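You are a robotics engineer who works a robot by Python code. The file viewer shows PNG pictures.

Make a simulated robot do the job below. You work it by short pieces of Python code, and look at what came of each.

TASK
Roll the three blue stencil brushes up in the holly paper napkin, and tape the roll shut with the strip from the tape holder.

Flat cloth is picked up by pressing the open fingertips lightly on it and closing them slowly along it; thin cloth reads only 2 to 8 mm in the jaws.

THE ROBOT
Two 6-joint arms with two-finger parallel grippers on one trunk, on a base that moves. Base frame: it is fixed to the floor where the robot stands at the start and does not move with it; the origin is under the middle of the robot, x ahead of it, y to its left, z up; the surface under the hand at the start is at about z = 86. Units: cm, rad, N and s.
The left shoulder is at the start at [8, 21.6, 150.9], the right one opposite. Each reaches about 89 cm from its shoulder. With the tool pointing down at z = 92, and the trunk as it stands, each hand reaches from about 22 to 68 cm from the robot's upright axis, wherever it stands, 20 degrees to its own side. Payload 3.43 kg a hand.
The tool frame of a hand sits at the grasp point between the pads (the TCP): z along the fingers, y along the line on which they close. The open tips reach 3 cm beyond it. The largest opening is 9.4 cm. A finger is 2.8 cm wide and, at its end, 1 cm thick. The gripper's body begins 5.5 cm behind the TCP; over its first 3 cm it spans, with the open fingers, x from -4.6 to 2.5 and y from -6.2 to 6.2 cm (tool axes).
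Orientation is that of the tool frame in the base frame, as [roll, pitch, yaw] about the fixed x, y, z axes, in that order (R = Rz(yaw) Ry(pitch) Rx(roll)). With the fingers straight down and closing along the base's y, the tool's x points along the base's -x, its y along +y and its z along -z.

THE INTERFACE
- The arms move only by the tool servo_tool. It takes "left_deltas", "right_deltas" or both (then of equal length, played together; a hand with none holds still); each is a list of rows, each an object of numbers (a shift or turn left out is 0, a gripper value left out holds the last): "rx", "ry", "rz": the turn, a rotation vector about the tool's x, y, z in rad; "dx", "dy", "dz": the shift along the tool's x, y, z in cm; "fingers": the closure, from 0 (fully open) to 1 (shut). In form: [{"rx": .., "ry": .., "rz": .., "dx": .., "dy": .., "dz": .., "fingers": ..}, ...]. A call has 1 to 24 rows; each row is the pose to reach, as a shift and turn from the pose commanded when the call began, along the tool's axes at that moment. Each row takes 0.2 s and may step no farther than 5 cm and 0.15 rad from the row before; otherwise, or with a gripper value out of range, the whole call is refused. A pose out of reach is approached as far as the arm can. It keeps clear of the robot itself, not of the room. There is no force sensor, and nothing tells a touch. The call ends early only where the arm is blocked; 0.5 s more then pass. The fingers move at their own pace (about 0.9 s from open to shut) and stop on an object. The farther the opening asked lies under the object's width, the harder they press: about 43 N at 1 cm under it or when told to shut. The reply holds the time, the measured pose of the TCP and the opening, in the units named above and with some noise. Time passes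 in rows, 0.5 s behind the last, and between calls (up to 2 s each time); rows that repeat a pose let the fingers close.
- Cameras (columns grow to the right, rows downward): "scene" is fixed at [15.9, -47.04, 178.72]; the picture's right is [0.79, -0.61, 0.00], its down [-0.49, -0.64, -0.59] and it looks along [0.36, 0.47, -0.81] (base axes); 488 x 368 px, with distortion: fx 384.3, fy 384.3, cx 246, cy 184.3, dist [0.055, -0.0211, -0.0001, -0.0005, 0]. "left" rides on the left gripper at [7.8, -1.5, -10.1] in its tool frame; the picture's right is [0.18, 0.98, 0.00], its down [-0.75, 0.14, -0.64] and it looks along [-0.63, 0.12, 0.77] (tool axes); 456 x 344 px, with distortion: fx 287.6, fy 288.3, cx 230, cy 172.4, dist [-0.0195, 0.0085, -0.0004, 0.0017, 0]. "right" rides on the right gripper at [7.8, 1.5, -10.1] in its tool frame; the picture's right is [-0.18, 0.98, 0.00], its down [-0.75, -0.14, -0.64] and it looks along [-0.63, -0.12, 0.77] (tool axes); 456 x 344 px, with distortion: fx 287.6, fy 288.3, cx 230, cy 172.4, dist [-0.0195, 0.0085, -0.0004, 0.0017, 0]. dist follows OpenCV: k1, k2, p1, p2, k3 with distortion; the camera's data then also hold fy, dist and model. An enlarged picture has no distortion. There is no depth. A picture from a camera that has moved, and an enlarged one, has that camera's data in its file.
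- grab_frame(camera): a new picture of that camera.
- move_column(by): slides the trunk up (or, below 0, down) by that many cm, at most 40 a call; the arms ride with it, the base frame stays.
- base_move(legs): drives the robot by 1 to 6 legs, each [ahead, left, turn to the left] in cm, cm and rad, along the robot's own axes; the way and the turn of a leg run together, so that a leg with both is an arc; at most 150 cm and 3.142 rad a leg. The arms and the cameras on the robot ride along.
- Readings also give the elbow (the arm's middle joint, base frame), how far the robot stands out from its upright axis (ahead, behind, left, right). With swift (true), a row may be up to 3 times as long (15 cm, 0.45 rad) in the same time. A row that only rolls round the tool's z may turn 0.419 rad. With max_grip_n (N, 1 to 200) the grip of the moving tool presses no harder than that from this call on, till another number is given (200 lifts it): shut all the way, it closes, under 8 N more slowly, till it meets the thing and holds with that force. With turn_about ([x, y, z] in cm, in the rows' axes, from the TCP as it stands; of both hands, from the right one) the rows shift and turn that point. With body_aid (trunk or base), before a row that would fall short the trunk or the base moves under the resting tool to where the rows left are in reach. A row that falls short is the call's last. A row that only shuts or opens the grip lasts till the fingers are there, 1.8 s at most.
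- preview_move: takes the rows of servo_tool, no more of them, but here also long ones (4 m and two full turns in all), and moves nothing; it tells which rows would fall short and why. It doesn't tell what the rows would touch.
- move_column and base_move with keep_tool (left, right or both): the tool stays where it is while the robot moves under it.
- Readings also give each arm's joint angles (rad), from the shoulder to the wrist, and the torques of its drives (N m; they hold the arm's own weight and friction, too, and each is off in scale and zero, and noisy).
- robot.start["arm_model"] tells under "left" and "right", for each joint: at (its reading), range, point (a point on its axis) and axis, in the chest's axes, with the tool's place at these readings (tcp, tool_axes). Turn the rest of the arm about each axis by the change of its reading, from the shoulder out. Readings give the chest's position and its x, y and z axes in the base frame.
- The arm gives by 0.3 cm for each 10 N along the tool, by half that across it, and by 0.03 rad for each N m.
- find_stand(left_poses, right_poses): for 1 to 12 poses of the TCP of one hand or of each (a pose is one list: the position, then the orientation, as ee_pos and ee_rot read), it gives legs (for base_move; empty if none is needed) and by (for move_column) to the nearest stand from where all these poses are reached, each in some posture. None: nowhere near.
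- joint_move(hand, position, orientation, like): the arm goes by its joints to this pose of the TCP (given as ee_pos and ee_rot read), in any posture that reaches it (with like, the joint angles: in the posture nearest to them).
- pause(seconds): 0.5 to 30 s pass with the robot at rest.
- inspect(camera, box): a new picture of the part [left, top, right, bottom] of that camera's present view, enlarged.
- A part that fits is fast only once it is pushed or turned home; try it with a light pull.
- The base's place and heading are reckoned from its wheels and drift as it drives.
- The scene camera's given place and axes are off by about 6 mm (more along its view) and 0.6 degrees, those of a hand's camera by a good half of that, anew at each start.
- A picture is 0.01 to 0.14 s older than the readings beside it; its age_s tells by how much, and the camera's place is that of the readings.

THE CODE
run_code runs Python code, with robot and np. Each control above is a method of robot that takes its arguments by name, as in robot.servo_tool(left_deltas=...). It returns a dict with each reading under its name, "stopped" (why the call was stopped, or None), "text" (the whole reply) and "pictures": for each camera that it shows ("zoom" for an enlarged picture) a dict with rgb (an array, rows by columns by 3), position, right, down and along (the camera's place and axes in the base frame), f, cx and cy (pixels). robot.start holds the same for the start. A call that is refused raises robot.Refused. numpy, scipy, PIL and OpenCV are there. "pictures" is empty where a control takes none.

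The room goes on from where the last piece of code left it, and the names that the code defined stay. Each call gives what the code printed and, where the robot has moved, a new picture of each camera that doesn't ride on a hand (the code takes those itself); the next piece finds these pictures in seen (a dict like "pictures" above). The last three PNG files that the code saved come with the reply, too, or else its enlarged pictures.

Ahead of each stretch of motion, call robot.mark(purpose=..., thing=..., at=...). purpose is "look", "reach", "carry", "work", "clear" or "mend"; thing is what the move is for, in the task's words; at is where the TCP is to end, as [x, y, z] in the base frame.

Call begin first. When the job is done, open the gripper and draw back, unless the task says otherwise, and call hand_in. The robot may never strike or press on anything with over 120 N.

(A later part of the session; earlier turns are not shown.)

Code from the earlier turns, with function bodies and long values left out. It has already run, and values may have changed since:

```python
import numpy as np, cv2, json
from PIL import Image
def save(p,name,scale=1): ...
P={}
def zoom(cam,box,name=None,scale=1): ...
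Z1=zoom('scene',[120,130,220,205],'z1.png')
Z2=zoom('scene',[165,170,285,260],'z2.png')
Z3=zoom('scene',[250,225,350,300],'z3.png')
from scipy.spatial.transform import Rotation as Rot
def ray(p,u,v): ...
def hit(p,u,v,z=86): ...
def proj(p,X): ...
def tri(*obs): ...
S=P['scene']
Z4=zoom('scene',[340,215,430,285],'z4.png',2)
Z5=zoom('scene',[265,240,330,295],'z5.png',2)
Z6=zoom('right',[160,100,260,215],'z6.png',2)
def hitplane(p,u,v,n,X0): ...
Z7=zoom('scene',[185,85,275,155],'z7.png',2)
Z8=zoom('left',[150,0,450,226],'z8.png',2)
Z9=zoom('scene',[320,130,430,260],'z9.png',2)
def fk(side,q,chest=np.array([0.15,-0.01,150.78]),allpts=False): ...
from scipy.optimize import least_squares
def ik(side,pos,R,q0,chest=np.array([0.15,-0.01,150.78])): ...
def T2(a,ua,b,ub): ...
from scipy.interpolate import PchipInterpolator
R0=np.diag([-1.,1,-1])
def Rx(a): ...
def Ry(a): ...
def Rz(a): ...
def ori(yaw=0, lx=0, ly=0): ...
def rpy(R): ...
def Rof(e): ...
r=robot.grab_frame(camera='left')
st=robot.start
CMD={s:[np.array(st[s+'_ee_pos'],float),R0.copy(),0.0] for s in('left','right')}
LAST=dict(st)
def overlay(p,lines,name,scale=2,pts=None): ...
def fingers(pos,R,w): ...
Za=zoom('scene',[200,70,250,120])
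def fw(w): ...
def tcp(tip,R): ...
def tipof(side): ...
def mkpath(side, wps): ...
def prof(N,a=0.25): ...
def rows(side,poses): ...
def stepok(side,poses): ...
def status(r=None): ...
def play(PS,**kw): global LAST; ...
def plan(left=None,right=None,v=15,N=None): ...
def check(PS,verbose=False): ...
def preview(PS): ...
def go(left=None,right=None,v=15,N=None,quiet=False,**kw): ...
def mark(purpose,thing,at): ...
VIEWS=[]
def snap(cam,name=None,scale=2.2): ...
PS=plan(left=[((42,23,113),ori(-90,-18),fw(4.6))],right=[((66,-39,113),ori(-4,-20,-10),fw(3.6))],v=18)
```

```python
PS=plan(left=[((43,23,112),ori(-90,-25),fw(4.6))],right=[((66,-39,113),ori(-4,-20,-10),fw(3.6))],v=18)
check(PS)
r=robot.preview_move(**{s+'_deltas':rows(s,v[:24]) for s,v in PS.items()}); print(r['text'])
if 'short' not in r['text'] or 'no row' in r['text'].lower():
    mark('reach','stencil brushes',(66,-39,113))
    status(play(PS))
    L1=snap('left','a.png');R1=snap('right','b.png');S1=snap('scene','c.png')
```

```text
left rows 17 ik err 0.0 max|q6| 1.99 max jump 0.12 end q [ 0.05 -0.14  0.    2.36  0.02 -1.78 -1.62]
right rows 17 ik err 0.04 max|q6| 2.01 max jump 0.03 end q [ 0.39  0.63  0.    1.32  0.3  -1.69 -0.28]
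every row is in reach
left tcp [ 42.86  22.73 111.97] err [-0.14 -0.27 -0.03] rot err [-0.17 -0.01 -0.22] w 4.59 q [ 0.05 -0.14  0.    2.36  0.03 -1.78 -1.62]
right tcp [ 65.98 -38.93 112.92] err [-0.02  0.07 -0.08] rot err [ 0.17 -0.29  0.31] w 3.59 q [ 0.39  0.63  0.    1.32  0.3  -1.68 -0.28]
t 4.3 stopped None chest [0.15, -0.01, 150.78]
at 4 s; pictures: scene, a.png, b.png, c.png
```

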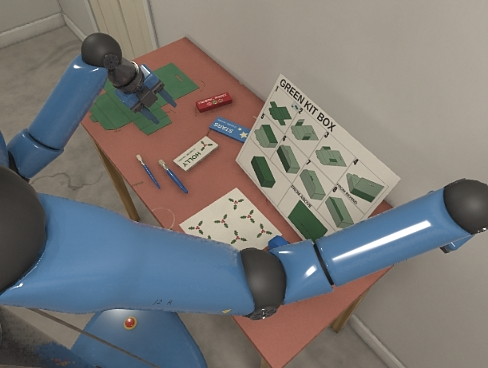

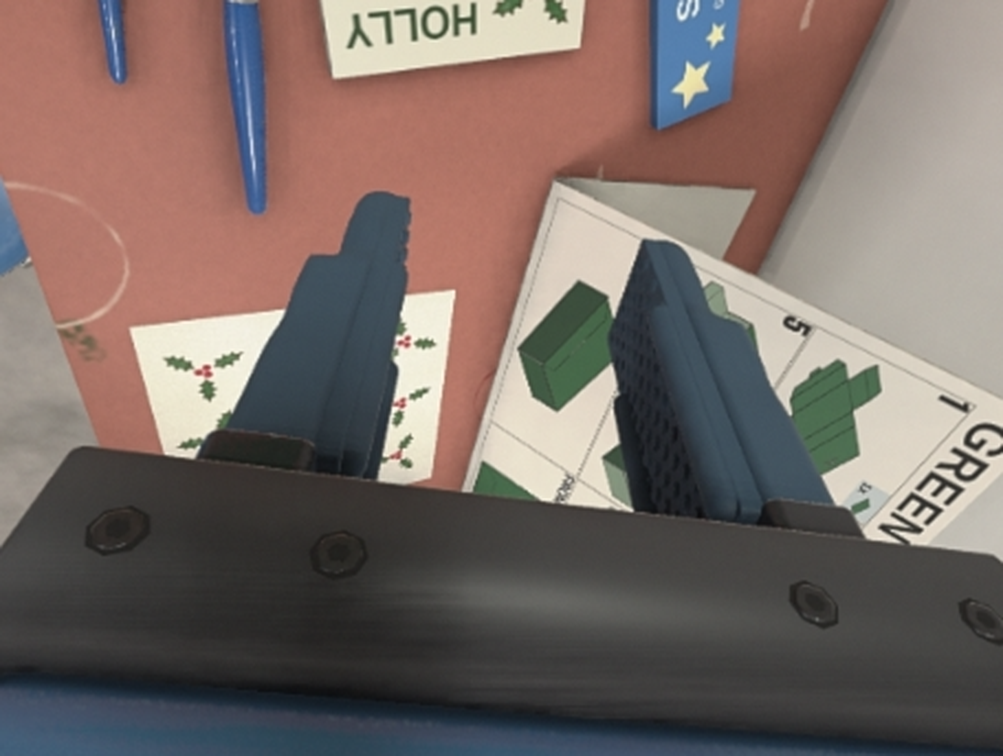

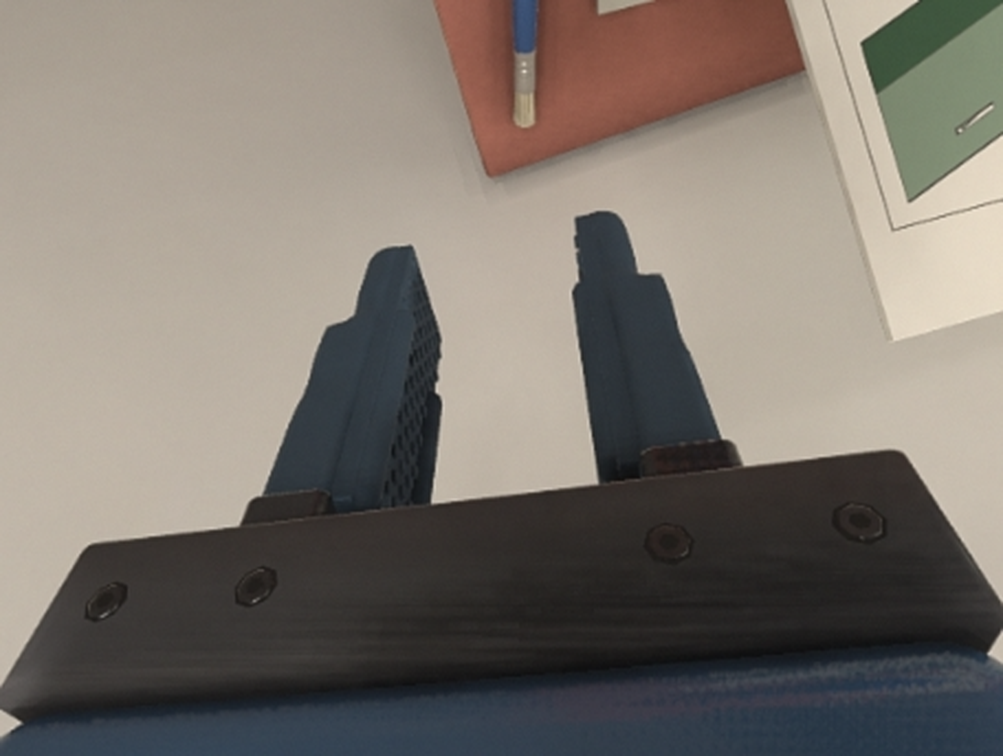

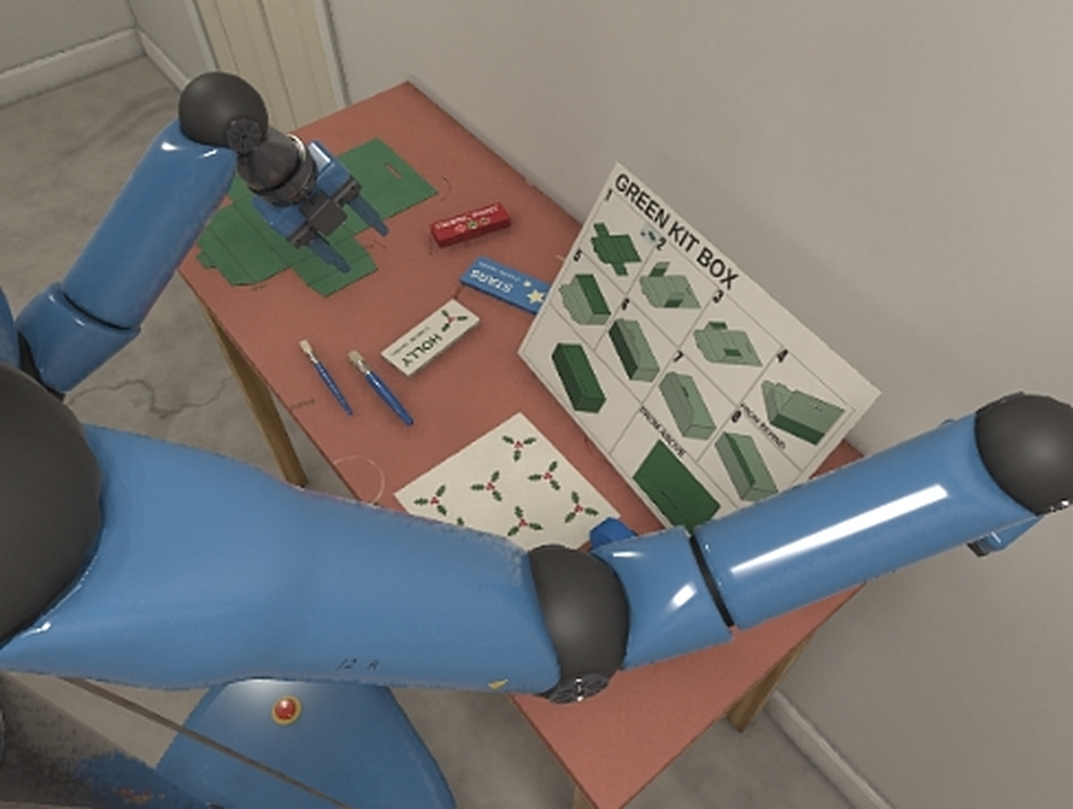

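```python
ZL1=zoom('left',[20,0,260,180]); ZL1['cam']='left'; ZL1['tool']=L1['tool']
def column(by,keep=None):
    global LAST
    c0=np.array(LAST['chest position'])
    r=robot.move_column(by=by,**({'keep_tool':keep} if keep else {}))
    LAST=r; d=np.array(r['chest position'])-c0
    for s in CMD:
        if keep not in (s,'both'): CMD[s][0]=CMD[s][0]+np.array([0,0,d[2]])
    status(r); return r
mark('reach','far stencil brush',(66,-39,96))
column(-17)
L2=snap('left','a.png');R2=snap('right','b.png');S2=snap('scene','c.png')
```

```text
left tcp [42.82 22.81 95.  ] err [-0.18 -0.19 -0.11] rot err [-0.17 -0.07 -0.1 ] w 4.59 q [ 0.05 -0.14  0.    2.36  0.03 -1.77 -1.61]
right tcp [ 65.99 -38.96  95.9 ] err [-0.01  0.04 -0.21] rot err [ 0.17 -0.29  0.25] w 3.59 q [ 0.39  0.63  0.    1.32  0.3  -1.68 -0.28]
t 7.0 stopped None chest [-0.07, -0.03, 133.89]
at 7 s; pictures: scene, a.png, b.png, c.png
```

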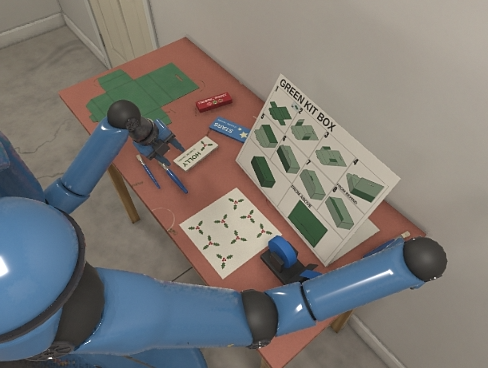

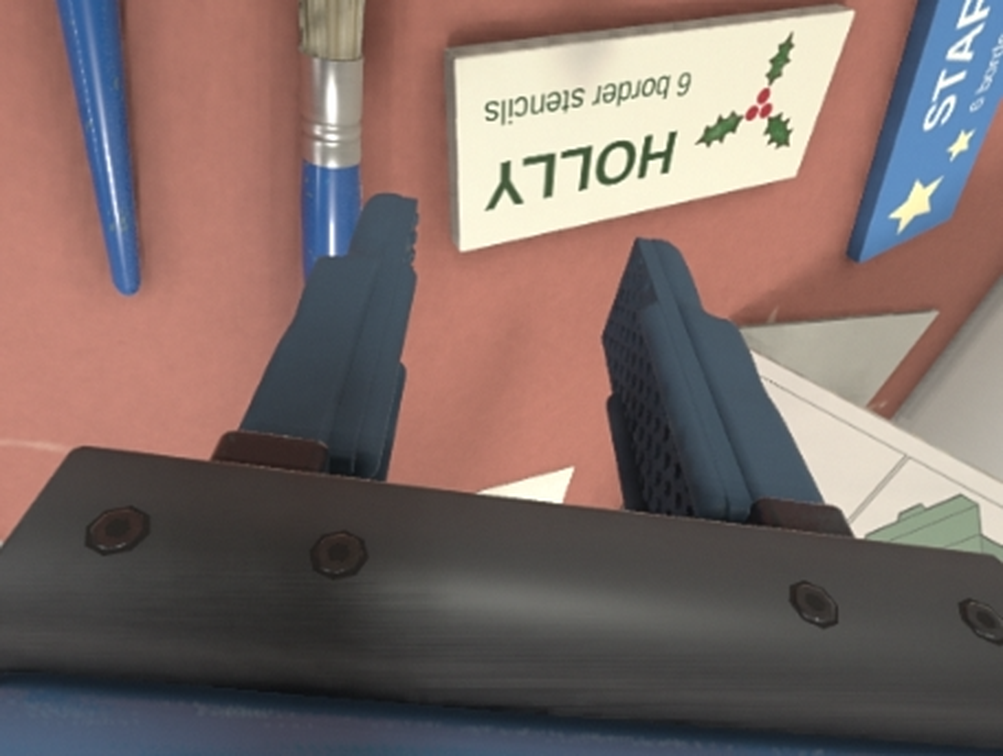

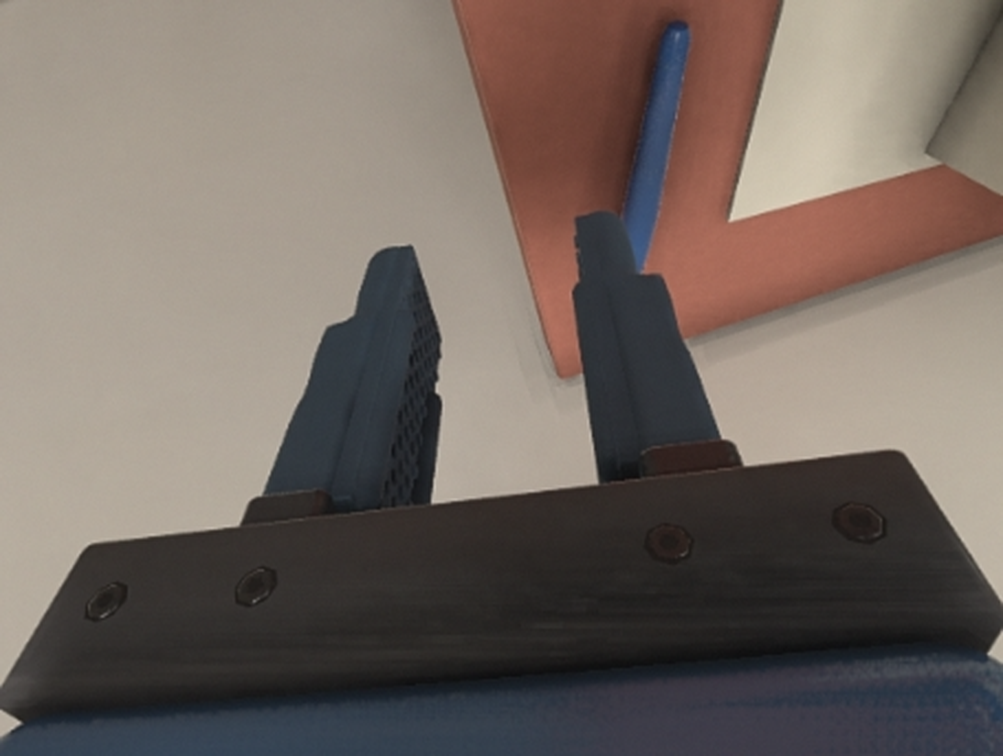

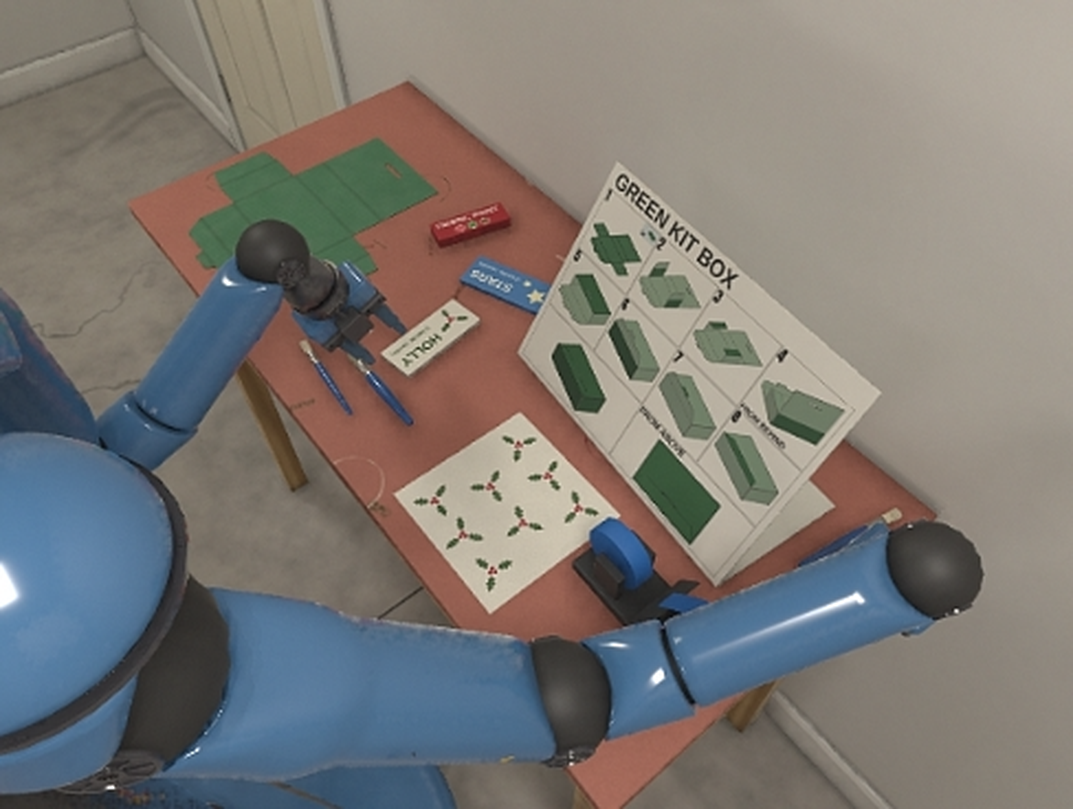

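```python
P['left']['tool']=(np.array(st['left_ee_pos']),Rof(st['left_ee_rot'])); P['right']['tool']=(np.array(st['right_ee_pos']),Rof(st['right_ee_rot']))
L0,Rr0=P['left'],P['right']
for z in (Z1,Z2,Z3,Z4,Z5,Z7,Z9,Za): z['cam']='scene'
Z6['cam']='right';Z6['tool']=Rr0['tool'];Z8['cam']='left';Z8['tool']=L0['tool']
CAL={c:np.zeros(6) for c in('scene','left','right')}
def corr(p,cal=None):
    c=(cal or CAL)[p['cam']]
    B=np.stack([p['right'],p['down'],p['along']],1)
    u,_,vt=np.linalg.svd(B);B=u@vt
    B2=B@Rot.from_rotvec(c[3:]).as_matrix()
    q=dict(p);q['position']=p['position']+B@c[:3];q['right'],q['down'],q['along']=B2.T
    return q
def px(U,V,s): return ((U+.5)/s-.5,(V+.5)/s-.5)
OBS=[] # (name,pic,u,v)
def ob(p,s,**k):
    for n,(U,V) in k.items(): OBS.append((n,p,*px(U,V,s)))
ob(L0,2.2,hFP=(668,48),hFM=(543,46),bs=(481,217),ss=(530,236),sNM=(430,184),sFM=(458,275),t_cb=(338,348))
ob(L1,2.2,hFM=(582,46),hNM=(334,79),bs=(691,84),ss=(716,35),sNM=(660,129),sFM=(731,99),t_cb=(755,189),t_nNL=(131,327),t_nFL=(455,290),t_be=(204,371),b1t=(119,76),b2t=(257,205))
ob(L2,2.2,hNM=(461,252),hFM=(797,176),hFP=(854,11),hNP=(454,57),bs=(914,204),ss=(961,145),sNM=(861,262),sFM=(950,215),t_cb=(938,310),t_nFL=(574,466),b1t=(125,283),b2f=(331,166))
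ob(Z7,2,hFP=(231,542),hFM=(365,639),ss=(592,466),bs=(632,526),t_s1=(122,323),t_s2=(238,527))
ob(Z8,2,t_s1=(695,205),t_s2=(473,97))
ob(Z1,1,hNP=(257,153),hNM=(320,201),hFM=(482,77),hFP=(419,32),b1t=(189,285),b2t=(322,306),b2f=(233,200))
ob(Z2,1,t_nNL=(57,226),t_nFL=(290,74),t_be=(132,237))
ob(Z6,2,t_tc=(367,678),b3t=(374,100),b3f=(415,464))
ob(R1,2.2,t_tc=(490,176),b3f=(525,53),t_cr=(598,14),ctop=(891,341))
ob(R2,2.2,t_tc=(562,378),t_cr=(729,222),b3t=(678,32))
ob(Z4,2,t_tc=(920,203),t_cr=(437,161),b3f=(596,271),b3t=(273,446))
ob(Z9,2,ctop=(638,280))
FO=[] # (pic, tool pose, point in tool, u, v)
def fo(p,tool,s,lst):
    for X,(U,V) in lst: FO.append((p,tool,np.array(X,float),*px(U,V,s)))
fo(L0,L0['tool'],2.2,[((1.4,-4.7,3),(300,181)),((1.4,4.7,3),(737,259)),((-1.4,4.7,3),(695,352))])
fo(L1,L1['tool'],2.2,[((1.4,-2.3,3),(410,199)),((1.4,2.3,3),(641,239)),((-1.4,2.3,3),(609,338))])
fo(Rr0,Rr0['tool'],2.2,[((1.4,-4.7,3),(292,266)),((-1.4,-4.7,3),(333,355)),((1.4,4.7,3),(708,194))])
fo(R1,R1['tool'],2.2,[((1.4,-1.8,3),(412,246)),((-1.4,-1.8,3),(441,335)),((1.4,1.8,3),(576,215))])
fo(Za,L0['tool'],2,[((1.4,4.7,3),(203,306)),((-1.4,4.7,3),(322,247))])
def BA(verbose=True):
    names=sorted({o[0] for o in OBS})
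    X0=[tri(*[(corr(o[1]),o[2],o[3]) for o in OBS if o[0]==n])[0] for n in names]
    def res(x):
        cal={c:x[6*i:6*i+6] for i,c in enumerate(('scene','left','right'))};zt=x[18];X=x[19:].reshape(-1,3)
        r=[];cache={}
        def C(p):
            if id(p) not in cache: cache[id(p)]=corr(p,cal)
            return cache[id(p)]
        for n,p,u,v in OBS:
            q=C(p);Xn=X[names.index(n)];d=(Xn-q['position'])@q['along']
            r+=list((proj(q,Xn)[0]-[u,v])*d/q['f']/0.09)
        for p,(tp,tR),Xt,u,v in FO:
            q=C(p);Xn=tp+tR@Xt;d=(Xn-q['position'])@q['along']
            r+=list((proj(q,Xn)[0]-[u,v])*d/q['f']/0.08)
        for i,n in enumerate(names):
            if n.startswith('t_'): r.append((X[i,2]-zt)/0.12)
        r+=list(cal['scene']/[.5,.5,1,.008,.008,.008])
        for c in('left','right'): r+=list(cal[c]/[.3,.3,.6,.006,.006,.006])
        return np.array(r)
    s=least_squares(res,np.r_[np.concatenate([CAL[c] for c in('scene','left','right')]),86.5,np.ravel(X0)],loss='soft_l1')
    for i,c in enumerate(('scene','left','right')): CAL[c]=s.x[6*i:6*i+6]
    X=dict(zip(names,s.x[19:].reshape(-1,3)))
    if verbose:
        print('rms',np.sqrt(np.mean(s.fun**2)),'zt',s.x[18],'sd',np.sqrt(np.linalg.inv(s.jac.T@s.jac)[18,18]))
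        for c in CAL: print(c,CAL[c][:3],np.degrees(CAL[c][3:]))
        for n in X: print(n,X[n])
    return X,s.x[18]
X,ZT=BA()
def zm(cam,box,name=None,scale=2):
    p=zoom(cam,box,name,scale);p['cam']=cam
    if cam!='scene': p['tool']=(np.array(LAST[cam+'_ee_pos']),Rof(LAST[cam+'_ee_rot']))
    return p
def H(p,U,V,z=None,s=2): return hit(corr(p),*px(U,V,s),ZT if z is None else z)
ZN=zm('scene',[170,180,310,285],'a.png')
ZH=zm('scene',[250,222,330,282],'b.png')
```

```text
rms 0.6935574683801705 zt 86.06912055218993 sd 0.10439022108934826
scene [0.19 0.   0.97] [-0.22  0.22 -0.02]
left [-0.15  0.21  0.95] [ 0.47 -0.06  0.25]
right [ 0.08 -0.09  0.2 ] [-0.13 -0.04  0.09]
b1t [36.04 19.67 86.64]
b2f [41.18 23.1  87.3 ]
b2t [41.41 13.49 86.83]
b3f [ 76.87 -33.02  86.72]
b3t [ 66.9  -31.38  86.57]
bs [67.89 21.07 86.99]
ctop [ 72.48 -28.1  112.17]
hFM [59.13 22.52 86.85]
hFP [58.12 28.14 86.85]
hNM [45.42 20.09 86.91]
hNP [44.4  25.75 86.82]
sFM [71.82 20.29 86.79]
sNM [66.59 18.12 86.9 ]
ss [68.52 23.91 87.  ]
t_be [37.68  2.11 86.11]
t_cb [78.93 13.33 86.06]
t_cr [ 76.45 -28.44  86.1 ]
t_nFL [54.11  6.43 86.06]
t_nNL [34.24  5.93 86.06]
t_s1 [61.04 38.62 86.07]
t_s2 [58.97 29.05 86.11]
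t_tc [ 85.22 -36.62  85.95]
at 7 s; pictures: a.png, b.png
```

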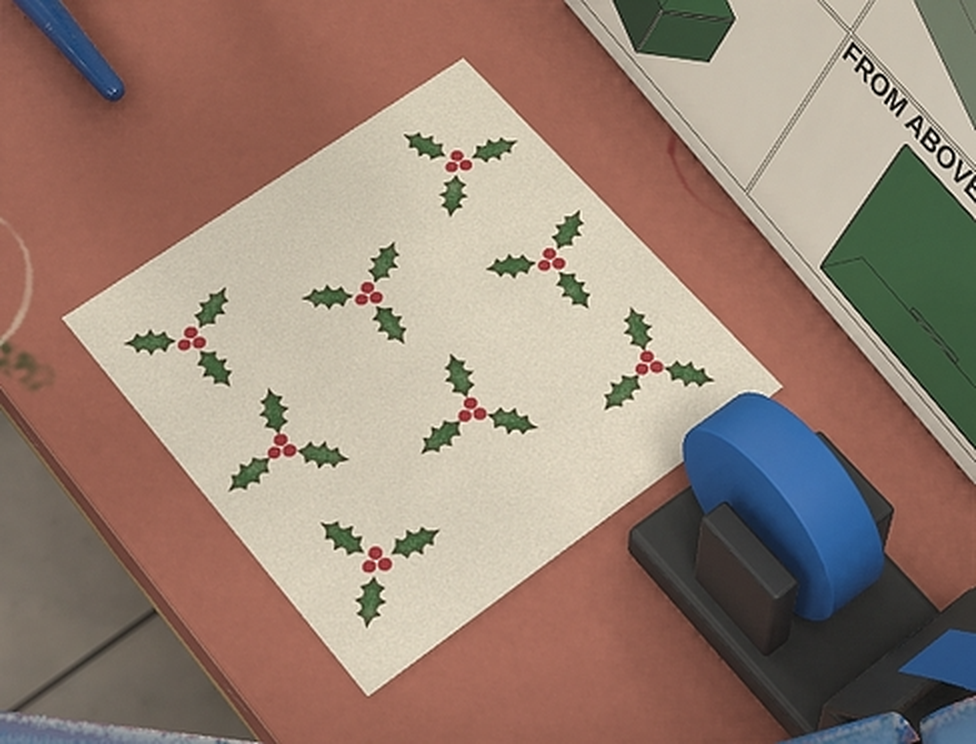

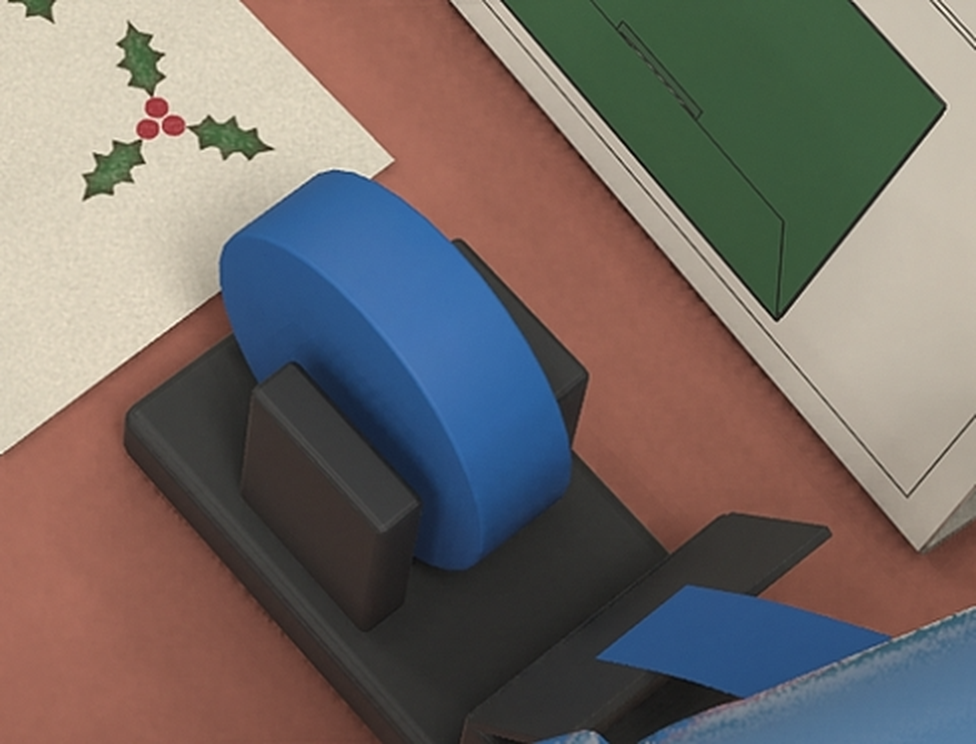

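```python
ZT=86.03
NC=[H(ZN,*q) for q in [(63,318),(464,58),(782,386),(368,695)]]
print('napkin',NC,[np.linalg.norm(NC[i]-NC[(i+1)%4]) for i in range(4)])
BER=[H(ZN,*q) for q in [(191,338),(368,294),(458,161),(551,260),(649,363),(472,410),(281,446),(376,559)]]
print('berries',BER)
print('holder base',H(ZH,126,450),H(Z5,420,734))
print('holder top of base z=87',H(ZH,130,412,87),H(Z5,425,700,87),H(ZH,575,450,87))
for z in(94,95,96): print('roll top',z,H(ZH,300,262,z),H(ZH,400,205,z))
print('card bottom',H(ZH,922,552),H(ZN,568,0),H(S,518,353,None,2.2))
print('front edge',H(ZN,0,405),H(ZN,270,742))
def width(p,a,b,X,s=2):
    q=corr(p);d=np.linalg.norm(X-q['position']);return np.hypot(a[0]-b[0],a[1]-b[1])/s/q['f']*d
print('b3 dia',width(Z6,(373,370),(433,366),X['b3f']),width(Z6,(392,464),(438,460),X['b3f']),width(Z6,(357,110),(396,108),X['b3t']))
ZB=zm('scene',[130,148,200,200],'a.png')
ZR=zm('right',[230,0,370,105],'b.png')
ZLl=zm('left',[0,0,200,150],'c.png')
```

```text
napkin [array([34.22,  6.02, 86.03]), array([54.19,  6.48, 86.03]), array([ 54.65, -13.43,  86.03]), array([ 34.69, -13.88,  86.03])] [np.float64(19.979340192680343), np.float64(19.91488734178407), np.float64(19.96001562535801), np.float64(19.904516874733975)]
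berries [array([37.71,  2.22, 86.03]), array([44.34, -0.37, 86.03]), array([50.91,  2.49, 86.03]), array([51.04, -3.54, 86.03]), array([51.2 , -9.53, 86.03]), array([44.52, -6.98, 86.03]), array([37.84, -3.79, 86.03]), array([38.  , -9.77, 86.03])]
holder base [ 45.61 -15.28  86.03] [ 45.91 -27.42  86.03]
holder top of base z=87 [ 45.91 -14.99  87.  ] [ 46.09 -27.21  87.  ] [ 52.77 -21.35  87.  ]
roll top 94 [ 48.35 -16.96  94.  ] [ 50.76 -17.21  94.  ]
roll top 95 [ 47.97 -17.32  95.  ] [ 50.35 -17.56  95.  ]
roll top 96 [ 47.59 -17.67  96.  ] [ 49.94 -17.91  96.  ]
card bottom [ 57.37 -27.21  86.03] [59.53  6.21 86.03] [59.99 14.94 86.03]
front edge [30.27  4.22 86.03] [ 30.92 -13.19  86.03]
b3 dia 1.5115246589571287 1.1606322285056148 0.8537330522143601
at 7 s; pictures: a.png, b.png, c.png
```

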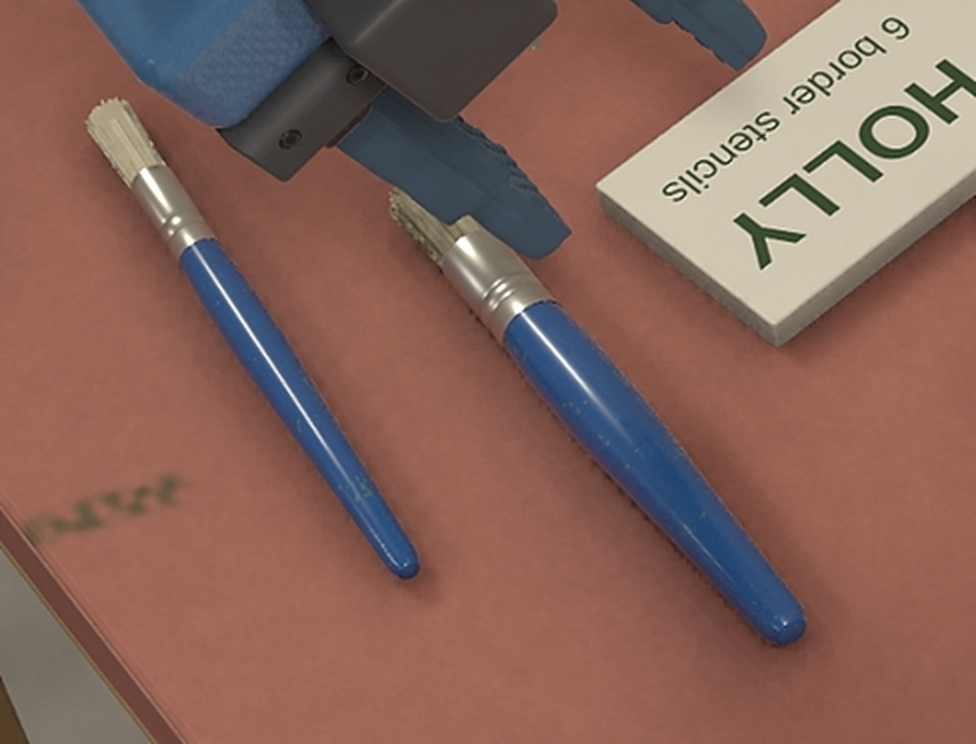

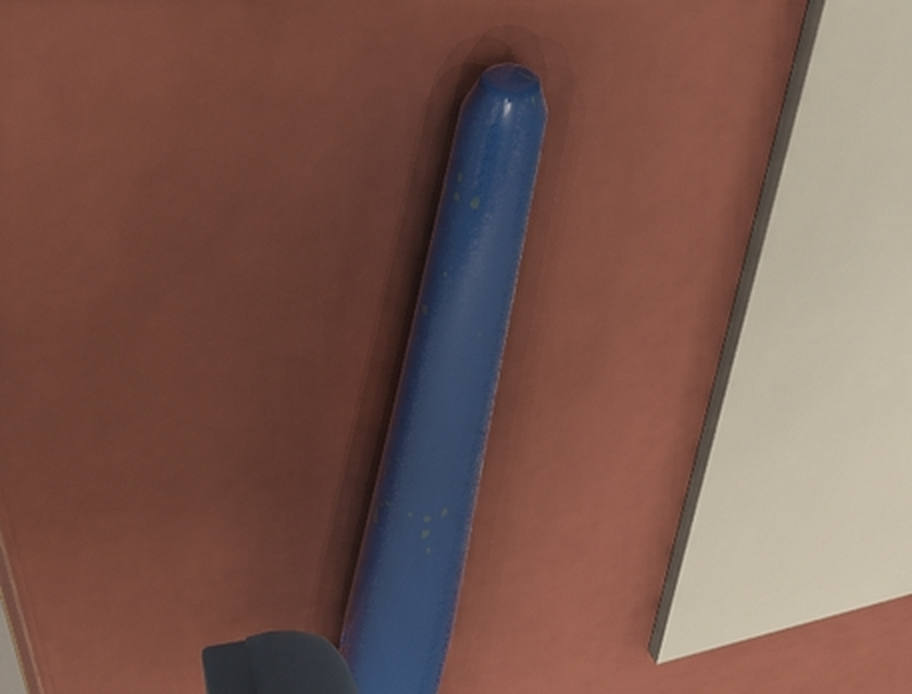

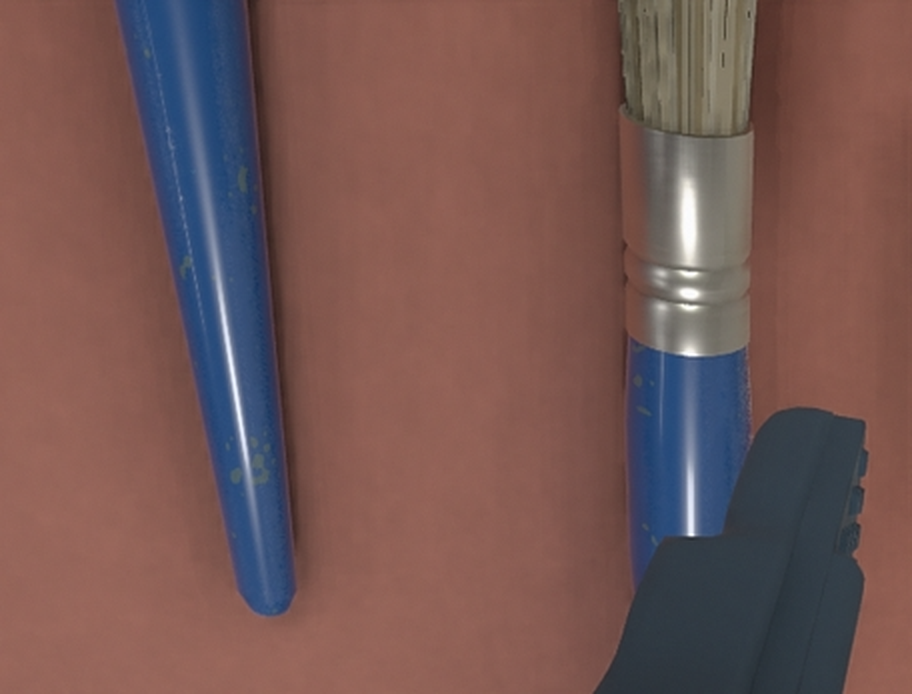

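```python
B1=(H(ZB,406,570,86.63),H(ZB,104,108,86.63)); B2=(H(ZB,789,632,86.9),H(Z1,194,151,86.9,1))
print('b1',B1,np.linalg.norm(B1[1]-B1[0]),width(ZB,(218,333),(262,308),B1[0]*.5+B1[1]*.5))
print('b2',B2,np.linalg.norm(B2[1]-B2[0]),width(ZB,(553,424),(620,381),B2[0]*.5+B2[1]*.5))
print('b1 L',H(ZLl,266,595,86.63),H(ZLl,182,5,86.63),'b2 L',H(ZLl,688,340,86.9),H(ZLl,688,10,86.9))
B3=(H(ZR,508,85,86.75),H(Z4,745,190,86.75))
print('b3',B3,H(ZR,398,620,86.75),H(Z4,596,271,86.75),H(R1,525,122,86.75,2.2),H(Z4,268,448,86.75))
# hand model (points in tool frame)
def box(x,y,z,n=5):
    g=np.array(np.meshgrid(np.linspace(*x,n),np.linspace(*y,n),np.linspace(*z,n))).reshape(3,-1).T
    return g
def handpts(side,w):
    cy=1.5 if side=='right' else -1.5
    L=[box((-2.5,2.5),(-5.3,5.3),(-11,-5.5),7),box((-4.6,-2.5),(-2,2),(-12,-5.5)),box((6.2,10.6),(cy-2,cy+2.2),(-13.5,-8.5)),box((-3.6,3.6),(-3.6,3.6),(-17,-11))]
    for s in(-1,1):
        L.append(box((-1.4,1.4),(s*w/2,s*(w/2+1)),(0.9,3),3));L.append(box((-1.45,1.45),(s*w/2,s*(w/2+1.6)),(-5.5,0.9),4))
    u=np.random.RandomState(0).randn(150,3);u/=np.linalg.norm(u,axis=1)[:,None]
    L.append(u*4.6+[0,0,-20.5])
    return np.vstack(L)
cb0=np.array([57.4,-27.25,86]);ct0=np.array([72.5,-28.1,112.2]);cb1=np.array([60,14.95,86])
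def dcard(Pw):
    a=ct0-cb0;b=cb1-cb0;la,lb=np.linalg.norm(a),np.linalg.norm(b);a=a/la;b=b/lb
    d=Pw-cb0;c=cb0+np.clip(d@a,0,la)[:,None]*a+np.clip(d@b,0,lb)[:,None]*b
    return np.linalg.norm(Pw-c,axis=1)
def clear(side,pos,R,w):
    Pw=handpts(side,w)@R.T+pos; d=dcard(Pw); return round(d.min(),2),handpts(side,w)[d.argmin()],round(Pw[:,2].min()-ZT,2)
for yaw in(-9,-4,0):
  for lx in(-14,-20):
    for ly in(-8,-12):
        R=ori(yaw,lx,ly);p=tcp((75,-32.72,86.8),R)
        q,e=ik('right',p,R,LAST['right_joint angles'],np.array(LAST['chest position']))
        print(yaw,lx,ly,clear('right',p,R,3.0),round(q[3],2),round(e,2))
```

```text
b1 (array([35.99, 19.51, 86.63]), array([37.01, 34.42, 86.63])) 14.948749535919085 1.115863769484813
b2 (array([41.36, 13.2 , 86.9 ]), array([41.35, 28.21, 86.9 ])) 15.012082260035662 1.71063474936771
b1 L [36.03 19.6  86.63] [36.49 26.27 86.63] b2 L [41.29 23.07 86.9 ] [41.28 26.76 86.9 ]
b3 (array([ 66.62, -31.47,  86.75]), array([ 81.51, -33.83,  86.75])) [ 73.31 -32.53  86.75] [ 76.75 -33.04  86.75] [ 81.27 -33.72  86.75] [ 66.7  -31.35  86.75]
-9 -14 -8 (np.float64(1.64), array([10.6,  3.7, -8.5]), np.float64(0.04)) 0.49 0.0
-9 -14 -12 (np.float64(2.49), array([10.6,  3.7, -8.5]), np.float64(-0.11)) 0.34 0.0
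-9 -20 -8 (np.float64(1.69), array([ 9.5,  3.7, -8.5]), np.float64(-0.13)) 0.76 0.0
-9 -20 -12 (np.float64(2.54), array([ 9.5,  3.7, -8.5]), np.float64(-0.28)) 0.69 0.0
-4 -14 -8 (np.float64(2.43), array([ 9.5,  3.7, -8.5]), np.float64(0.07)) 0.49 0.0
-4 -14 -12 (np.float64(3.28), array([ 9.5,  3.7, -8.5]), np.float64(-0.09)) 0.34 0.0
-4 -20 -8 (np.float64(2.49), array([ 9.5,  3.7, -8.5]), np.float64(-0.08)) 0.76 0.0
-4 -20 -12 (np.float64(3.32), array([  2.5,   5.3, -11. ]), np.float64(-0.24)) 0.69 0.0
0 -14 -8 (np.float64(3.09), array([ 9.5,  3.7, -8.5]), np.float64(0.09)) 0.49 0.0
0 -14 -12 (np.float64(3.86), array([  2.5,   5.3, -11. ]), np.float64(-0.07)) 0.34 0.0
0 -20 -8 (np.float64(2.67), array([  2.5,   5.3, -11. ]), np.float64(-0.04)) 0.76 0.0
0 -20 -12 (np.float64(3.32), array([  2.5,   5.3, -11. ]), np.float64(-0.2)) 0.69 0.0
at 7 s; pictures: none, as the robot has not moved
```

```python
CMD['left'][0]=CMD['left'][0]+np.array([-0.15,-0.2,-0.08]); CMD['right'][0]=CMD['right'][0]+np.array([0,0.04,-0.15])
Rg3=ori(-7,-16,-7); g3=np.array([75.3,-32.80,86.82])
PS=plan(right=[(tcp(g3+[-1.6,-0.9,4.2],Rg3),Rg3,fw(2.9)),(tcp(g3+[0,-0.05,1.3],Rg3),Rg3,None),(tcp(g3,Rg3),Rg3,None)],v=10)
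check(PS); print([clear('right',p,R,9.4*(1-f))[::2] for p,R,f in PS['right']])
mark('reach','far stencil brush',tcp(g3,Rg3))
status(play(PS))
R3=snap('right','a.png')
print(proj(corr(R3),[B3[0],X['b3f'],B3[1]])*2.2)
```

```text
right rows 9 ik err 0.0 max|q6| 1.67 max jump 0.15 end q [ 0.23  0.92  0.    0.58  0.19 -1.26 -0.16]
[(np.float64(6.53), np.float64(6.17)), (np.float64(5.26), np.float64(6.08)), (np.float64(3.8), np.float64(5.77)), (np.float64(2.92), np.float64(5.29)), (np.float64(2.27), np.float64(4.67)), (np.float64(1.85), np.float64(3.81)), (np.float64(2.05), np.float64(2.13)), (np.float64(1.83), np.float64(0.71)), (np.float64(1.8), np.float64(0.06))]
left tcp [42.83 22.8  94.96] err [-0.02  0.   -0.07] rot err [-0.17  0.04 -0.22] w 4.59 q [ 0.05 -0.14  0.    2.36  0.03 -1.77 -1.61]
right tcp [ 74.57 -33.11  89.83] err [0.09 0.06 0.15] rot err [-0.18 -0.02  0.01] w 2.97 q [ 0.23  0.91  0.    0.61  0.19 -1.28 -0.15]
t 9.1 stopped None chest [-0.05, -0.04, 133.88]
[[ 416.18 -212.11]
 [ 508.16  319.69]
 [ 521.62  417.53]]
at 9 s; pictures: scene, a.png
```

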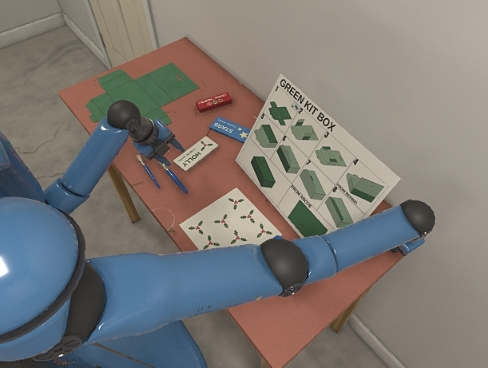

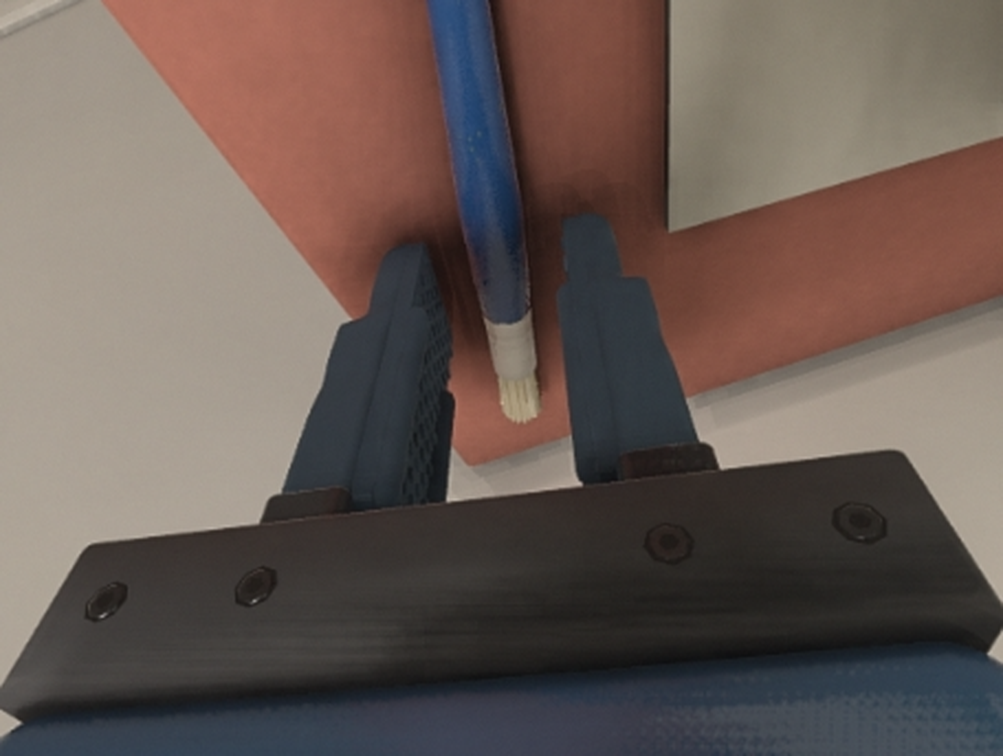

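```python
p,R,_=CMD['right']
p2=p+[0,0,-0.25]
play({'right':[(p+[0,0,-0.1],R,fw(2.0)),(p2,R,fw(1.2)),(p2,R,1),(p2,R,1),(p2,R,1),(p2,R,1)]},max_grip_n=20)
status(); G3=(np.array(LAST['right_ee_pos']),Rof(LAST['right_ee_rot']))
if 1.0<LAST['right_gripper_width']<1.7:
    mark('carry','far stencil brush',p2+[-3,-3,22])
    go(right=[(p2+[-0.3,-0.3,2.0],R,None),(p2+[-3,-3,5],R,None)],v=12)
R4=snap('right','a.png')
```

```text
left tcp [42.82 22.81 94.95] err [-0.03  0.01 -0.08] rot err [-0.29  0.04 -0.22] w 4.59 q [ 0.05 -0.14  0.    2.36  0.03 -1.77 -1.61]
right tcp [ 74.36 -33.19  89.45] err [-0.12 -0.02  0.02] rot err [-0.18 -0.02  0.01] w 1.25 q [ 0.23  0.92  0.    0.59  0.19 -1.26 -0.16]
t 11.5 stopped None chest [-0.06, -0.03, 133.88]
left tcp [42.84 22.82 94.95] err [-0.01  0.02 -0.08] rot err [-0.29  0.04 -0.22] w 4.59 q [ 0.05 -0.14  0.    2.36  0.03 -1.77 -1.61]
right tcp [ 71.4  -36.23  94.29] err [-0.08 -0.06 -0.14] rot err [ 0.05  0.01 -0.1 ] w 1.24 q [ 0.29  0.79  0.    0.99  0.2  -1.54 -0.17]
t 12.9 stopped None chest [-0.03, -0.02, 133.88]
at 13 s; pictures: scene, a.png
```

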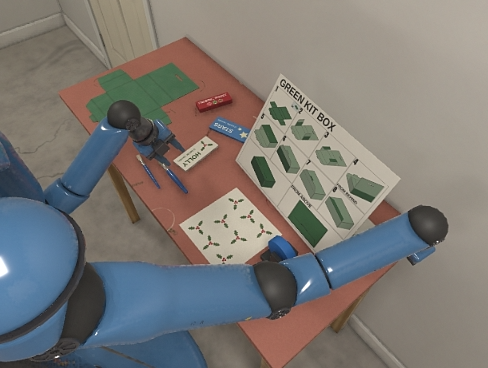

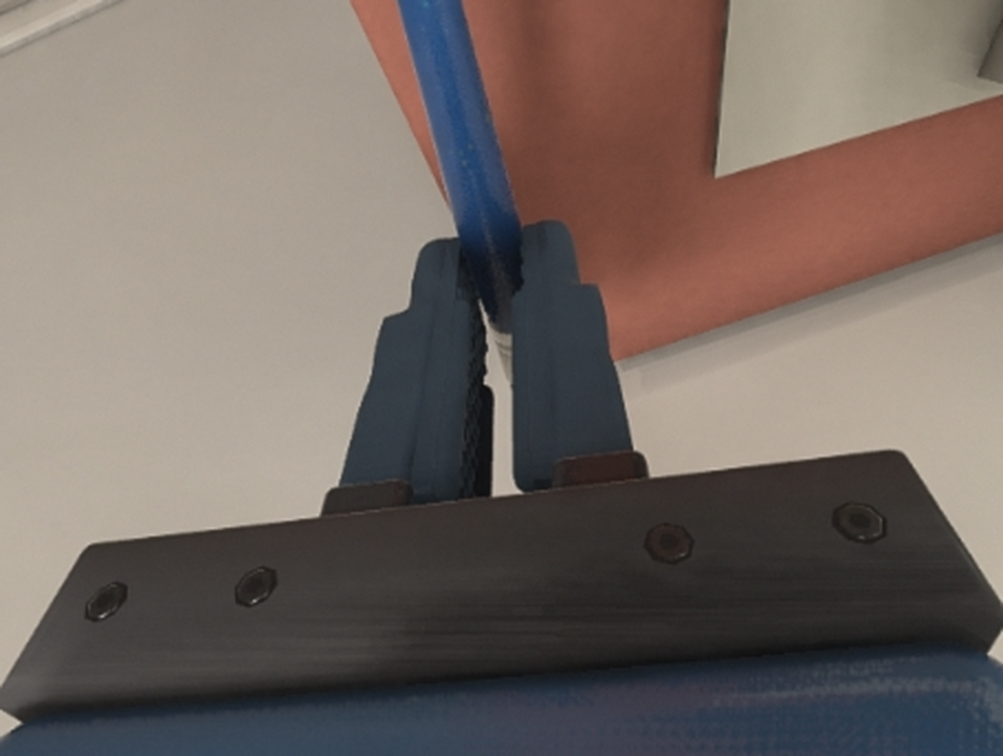

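```python
mark('carry','far stencil brush',CMD['right'][0]+[0,0,17])
column(16.9,'left')
print(LAST['trunk travel left (down, up)'])
R5=snap('right','a.png'); S3=snap('scene','b.png')
```

```text
left tcp [42.82 22.85 95.05] err [-0.03  0.05  0.02] rot err [-0.17  0.04 -0.22] w 4.59 q [ 0.05 -0.26  0.    1.91  0.03 -1.21 -1.63]
right tcp [ 71.31 -36.19 111.15] err [-0.17 -0.02 -0.  ] rot err [ 0.05  0.01 -0.1 ] w 1.24 q [ 0.29  0.79  0.    0.99  0.2  -1.54 -0.16]
t 15.9 stopped None chest [0.05, -0.0, 150.6]
[-83.9, 0.1]
at 16 s; pictures: scene, a.png, b.png
```

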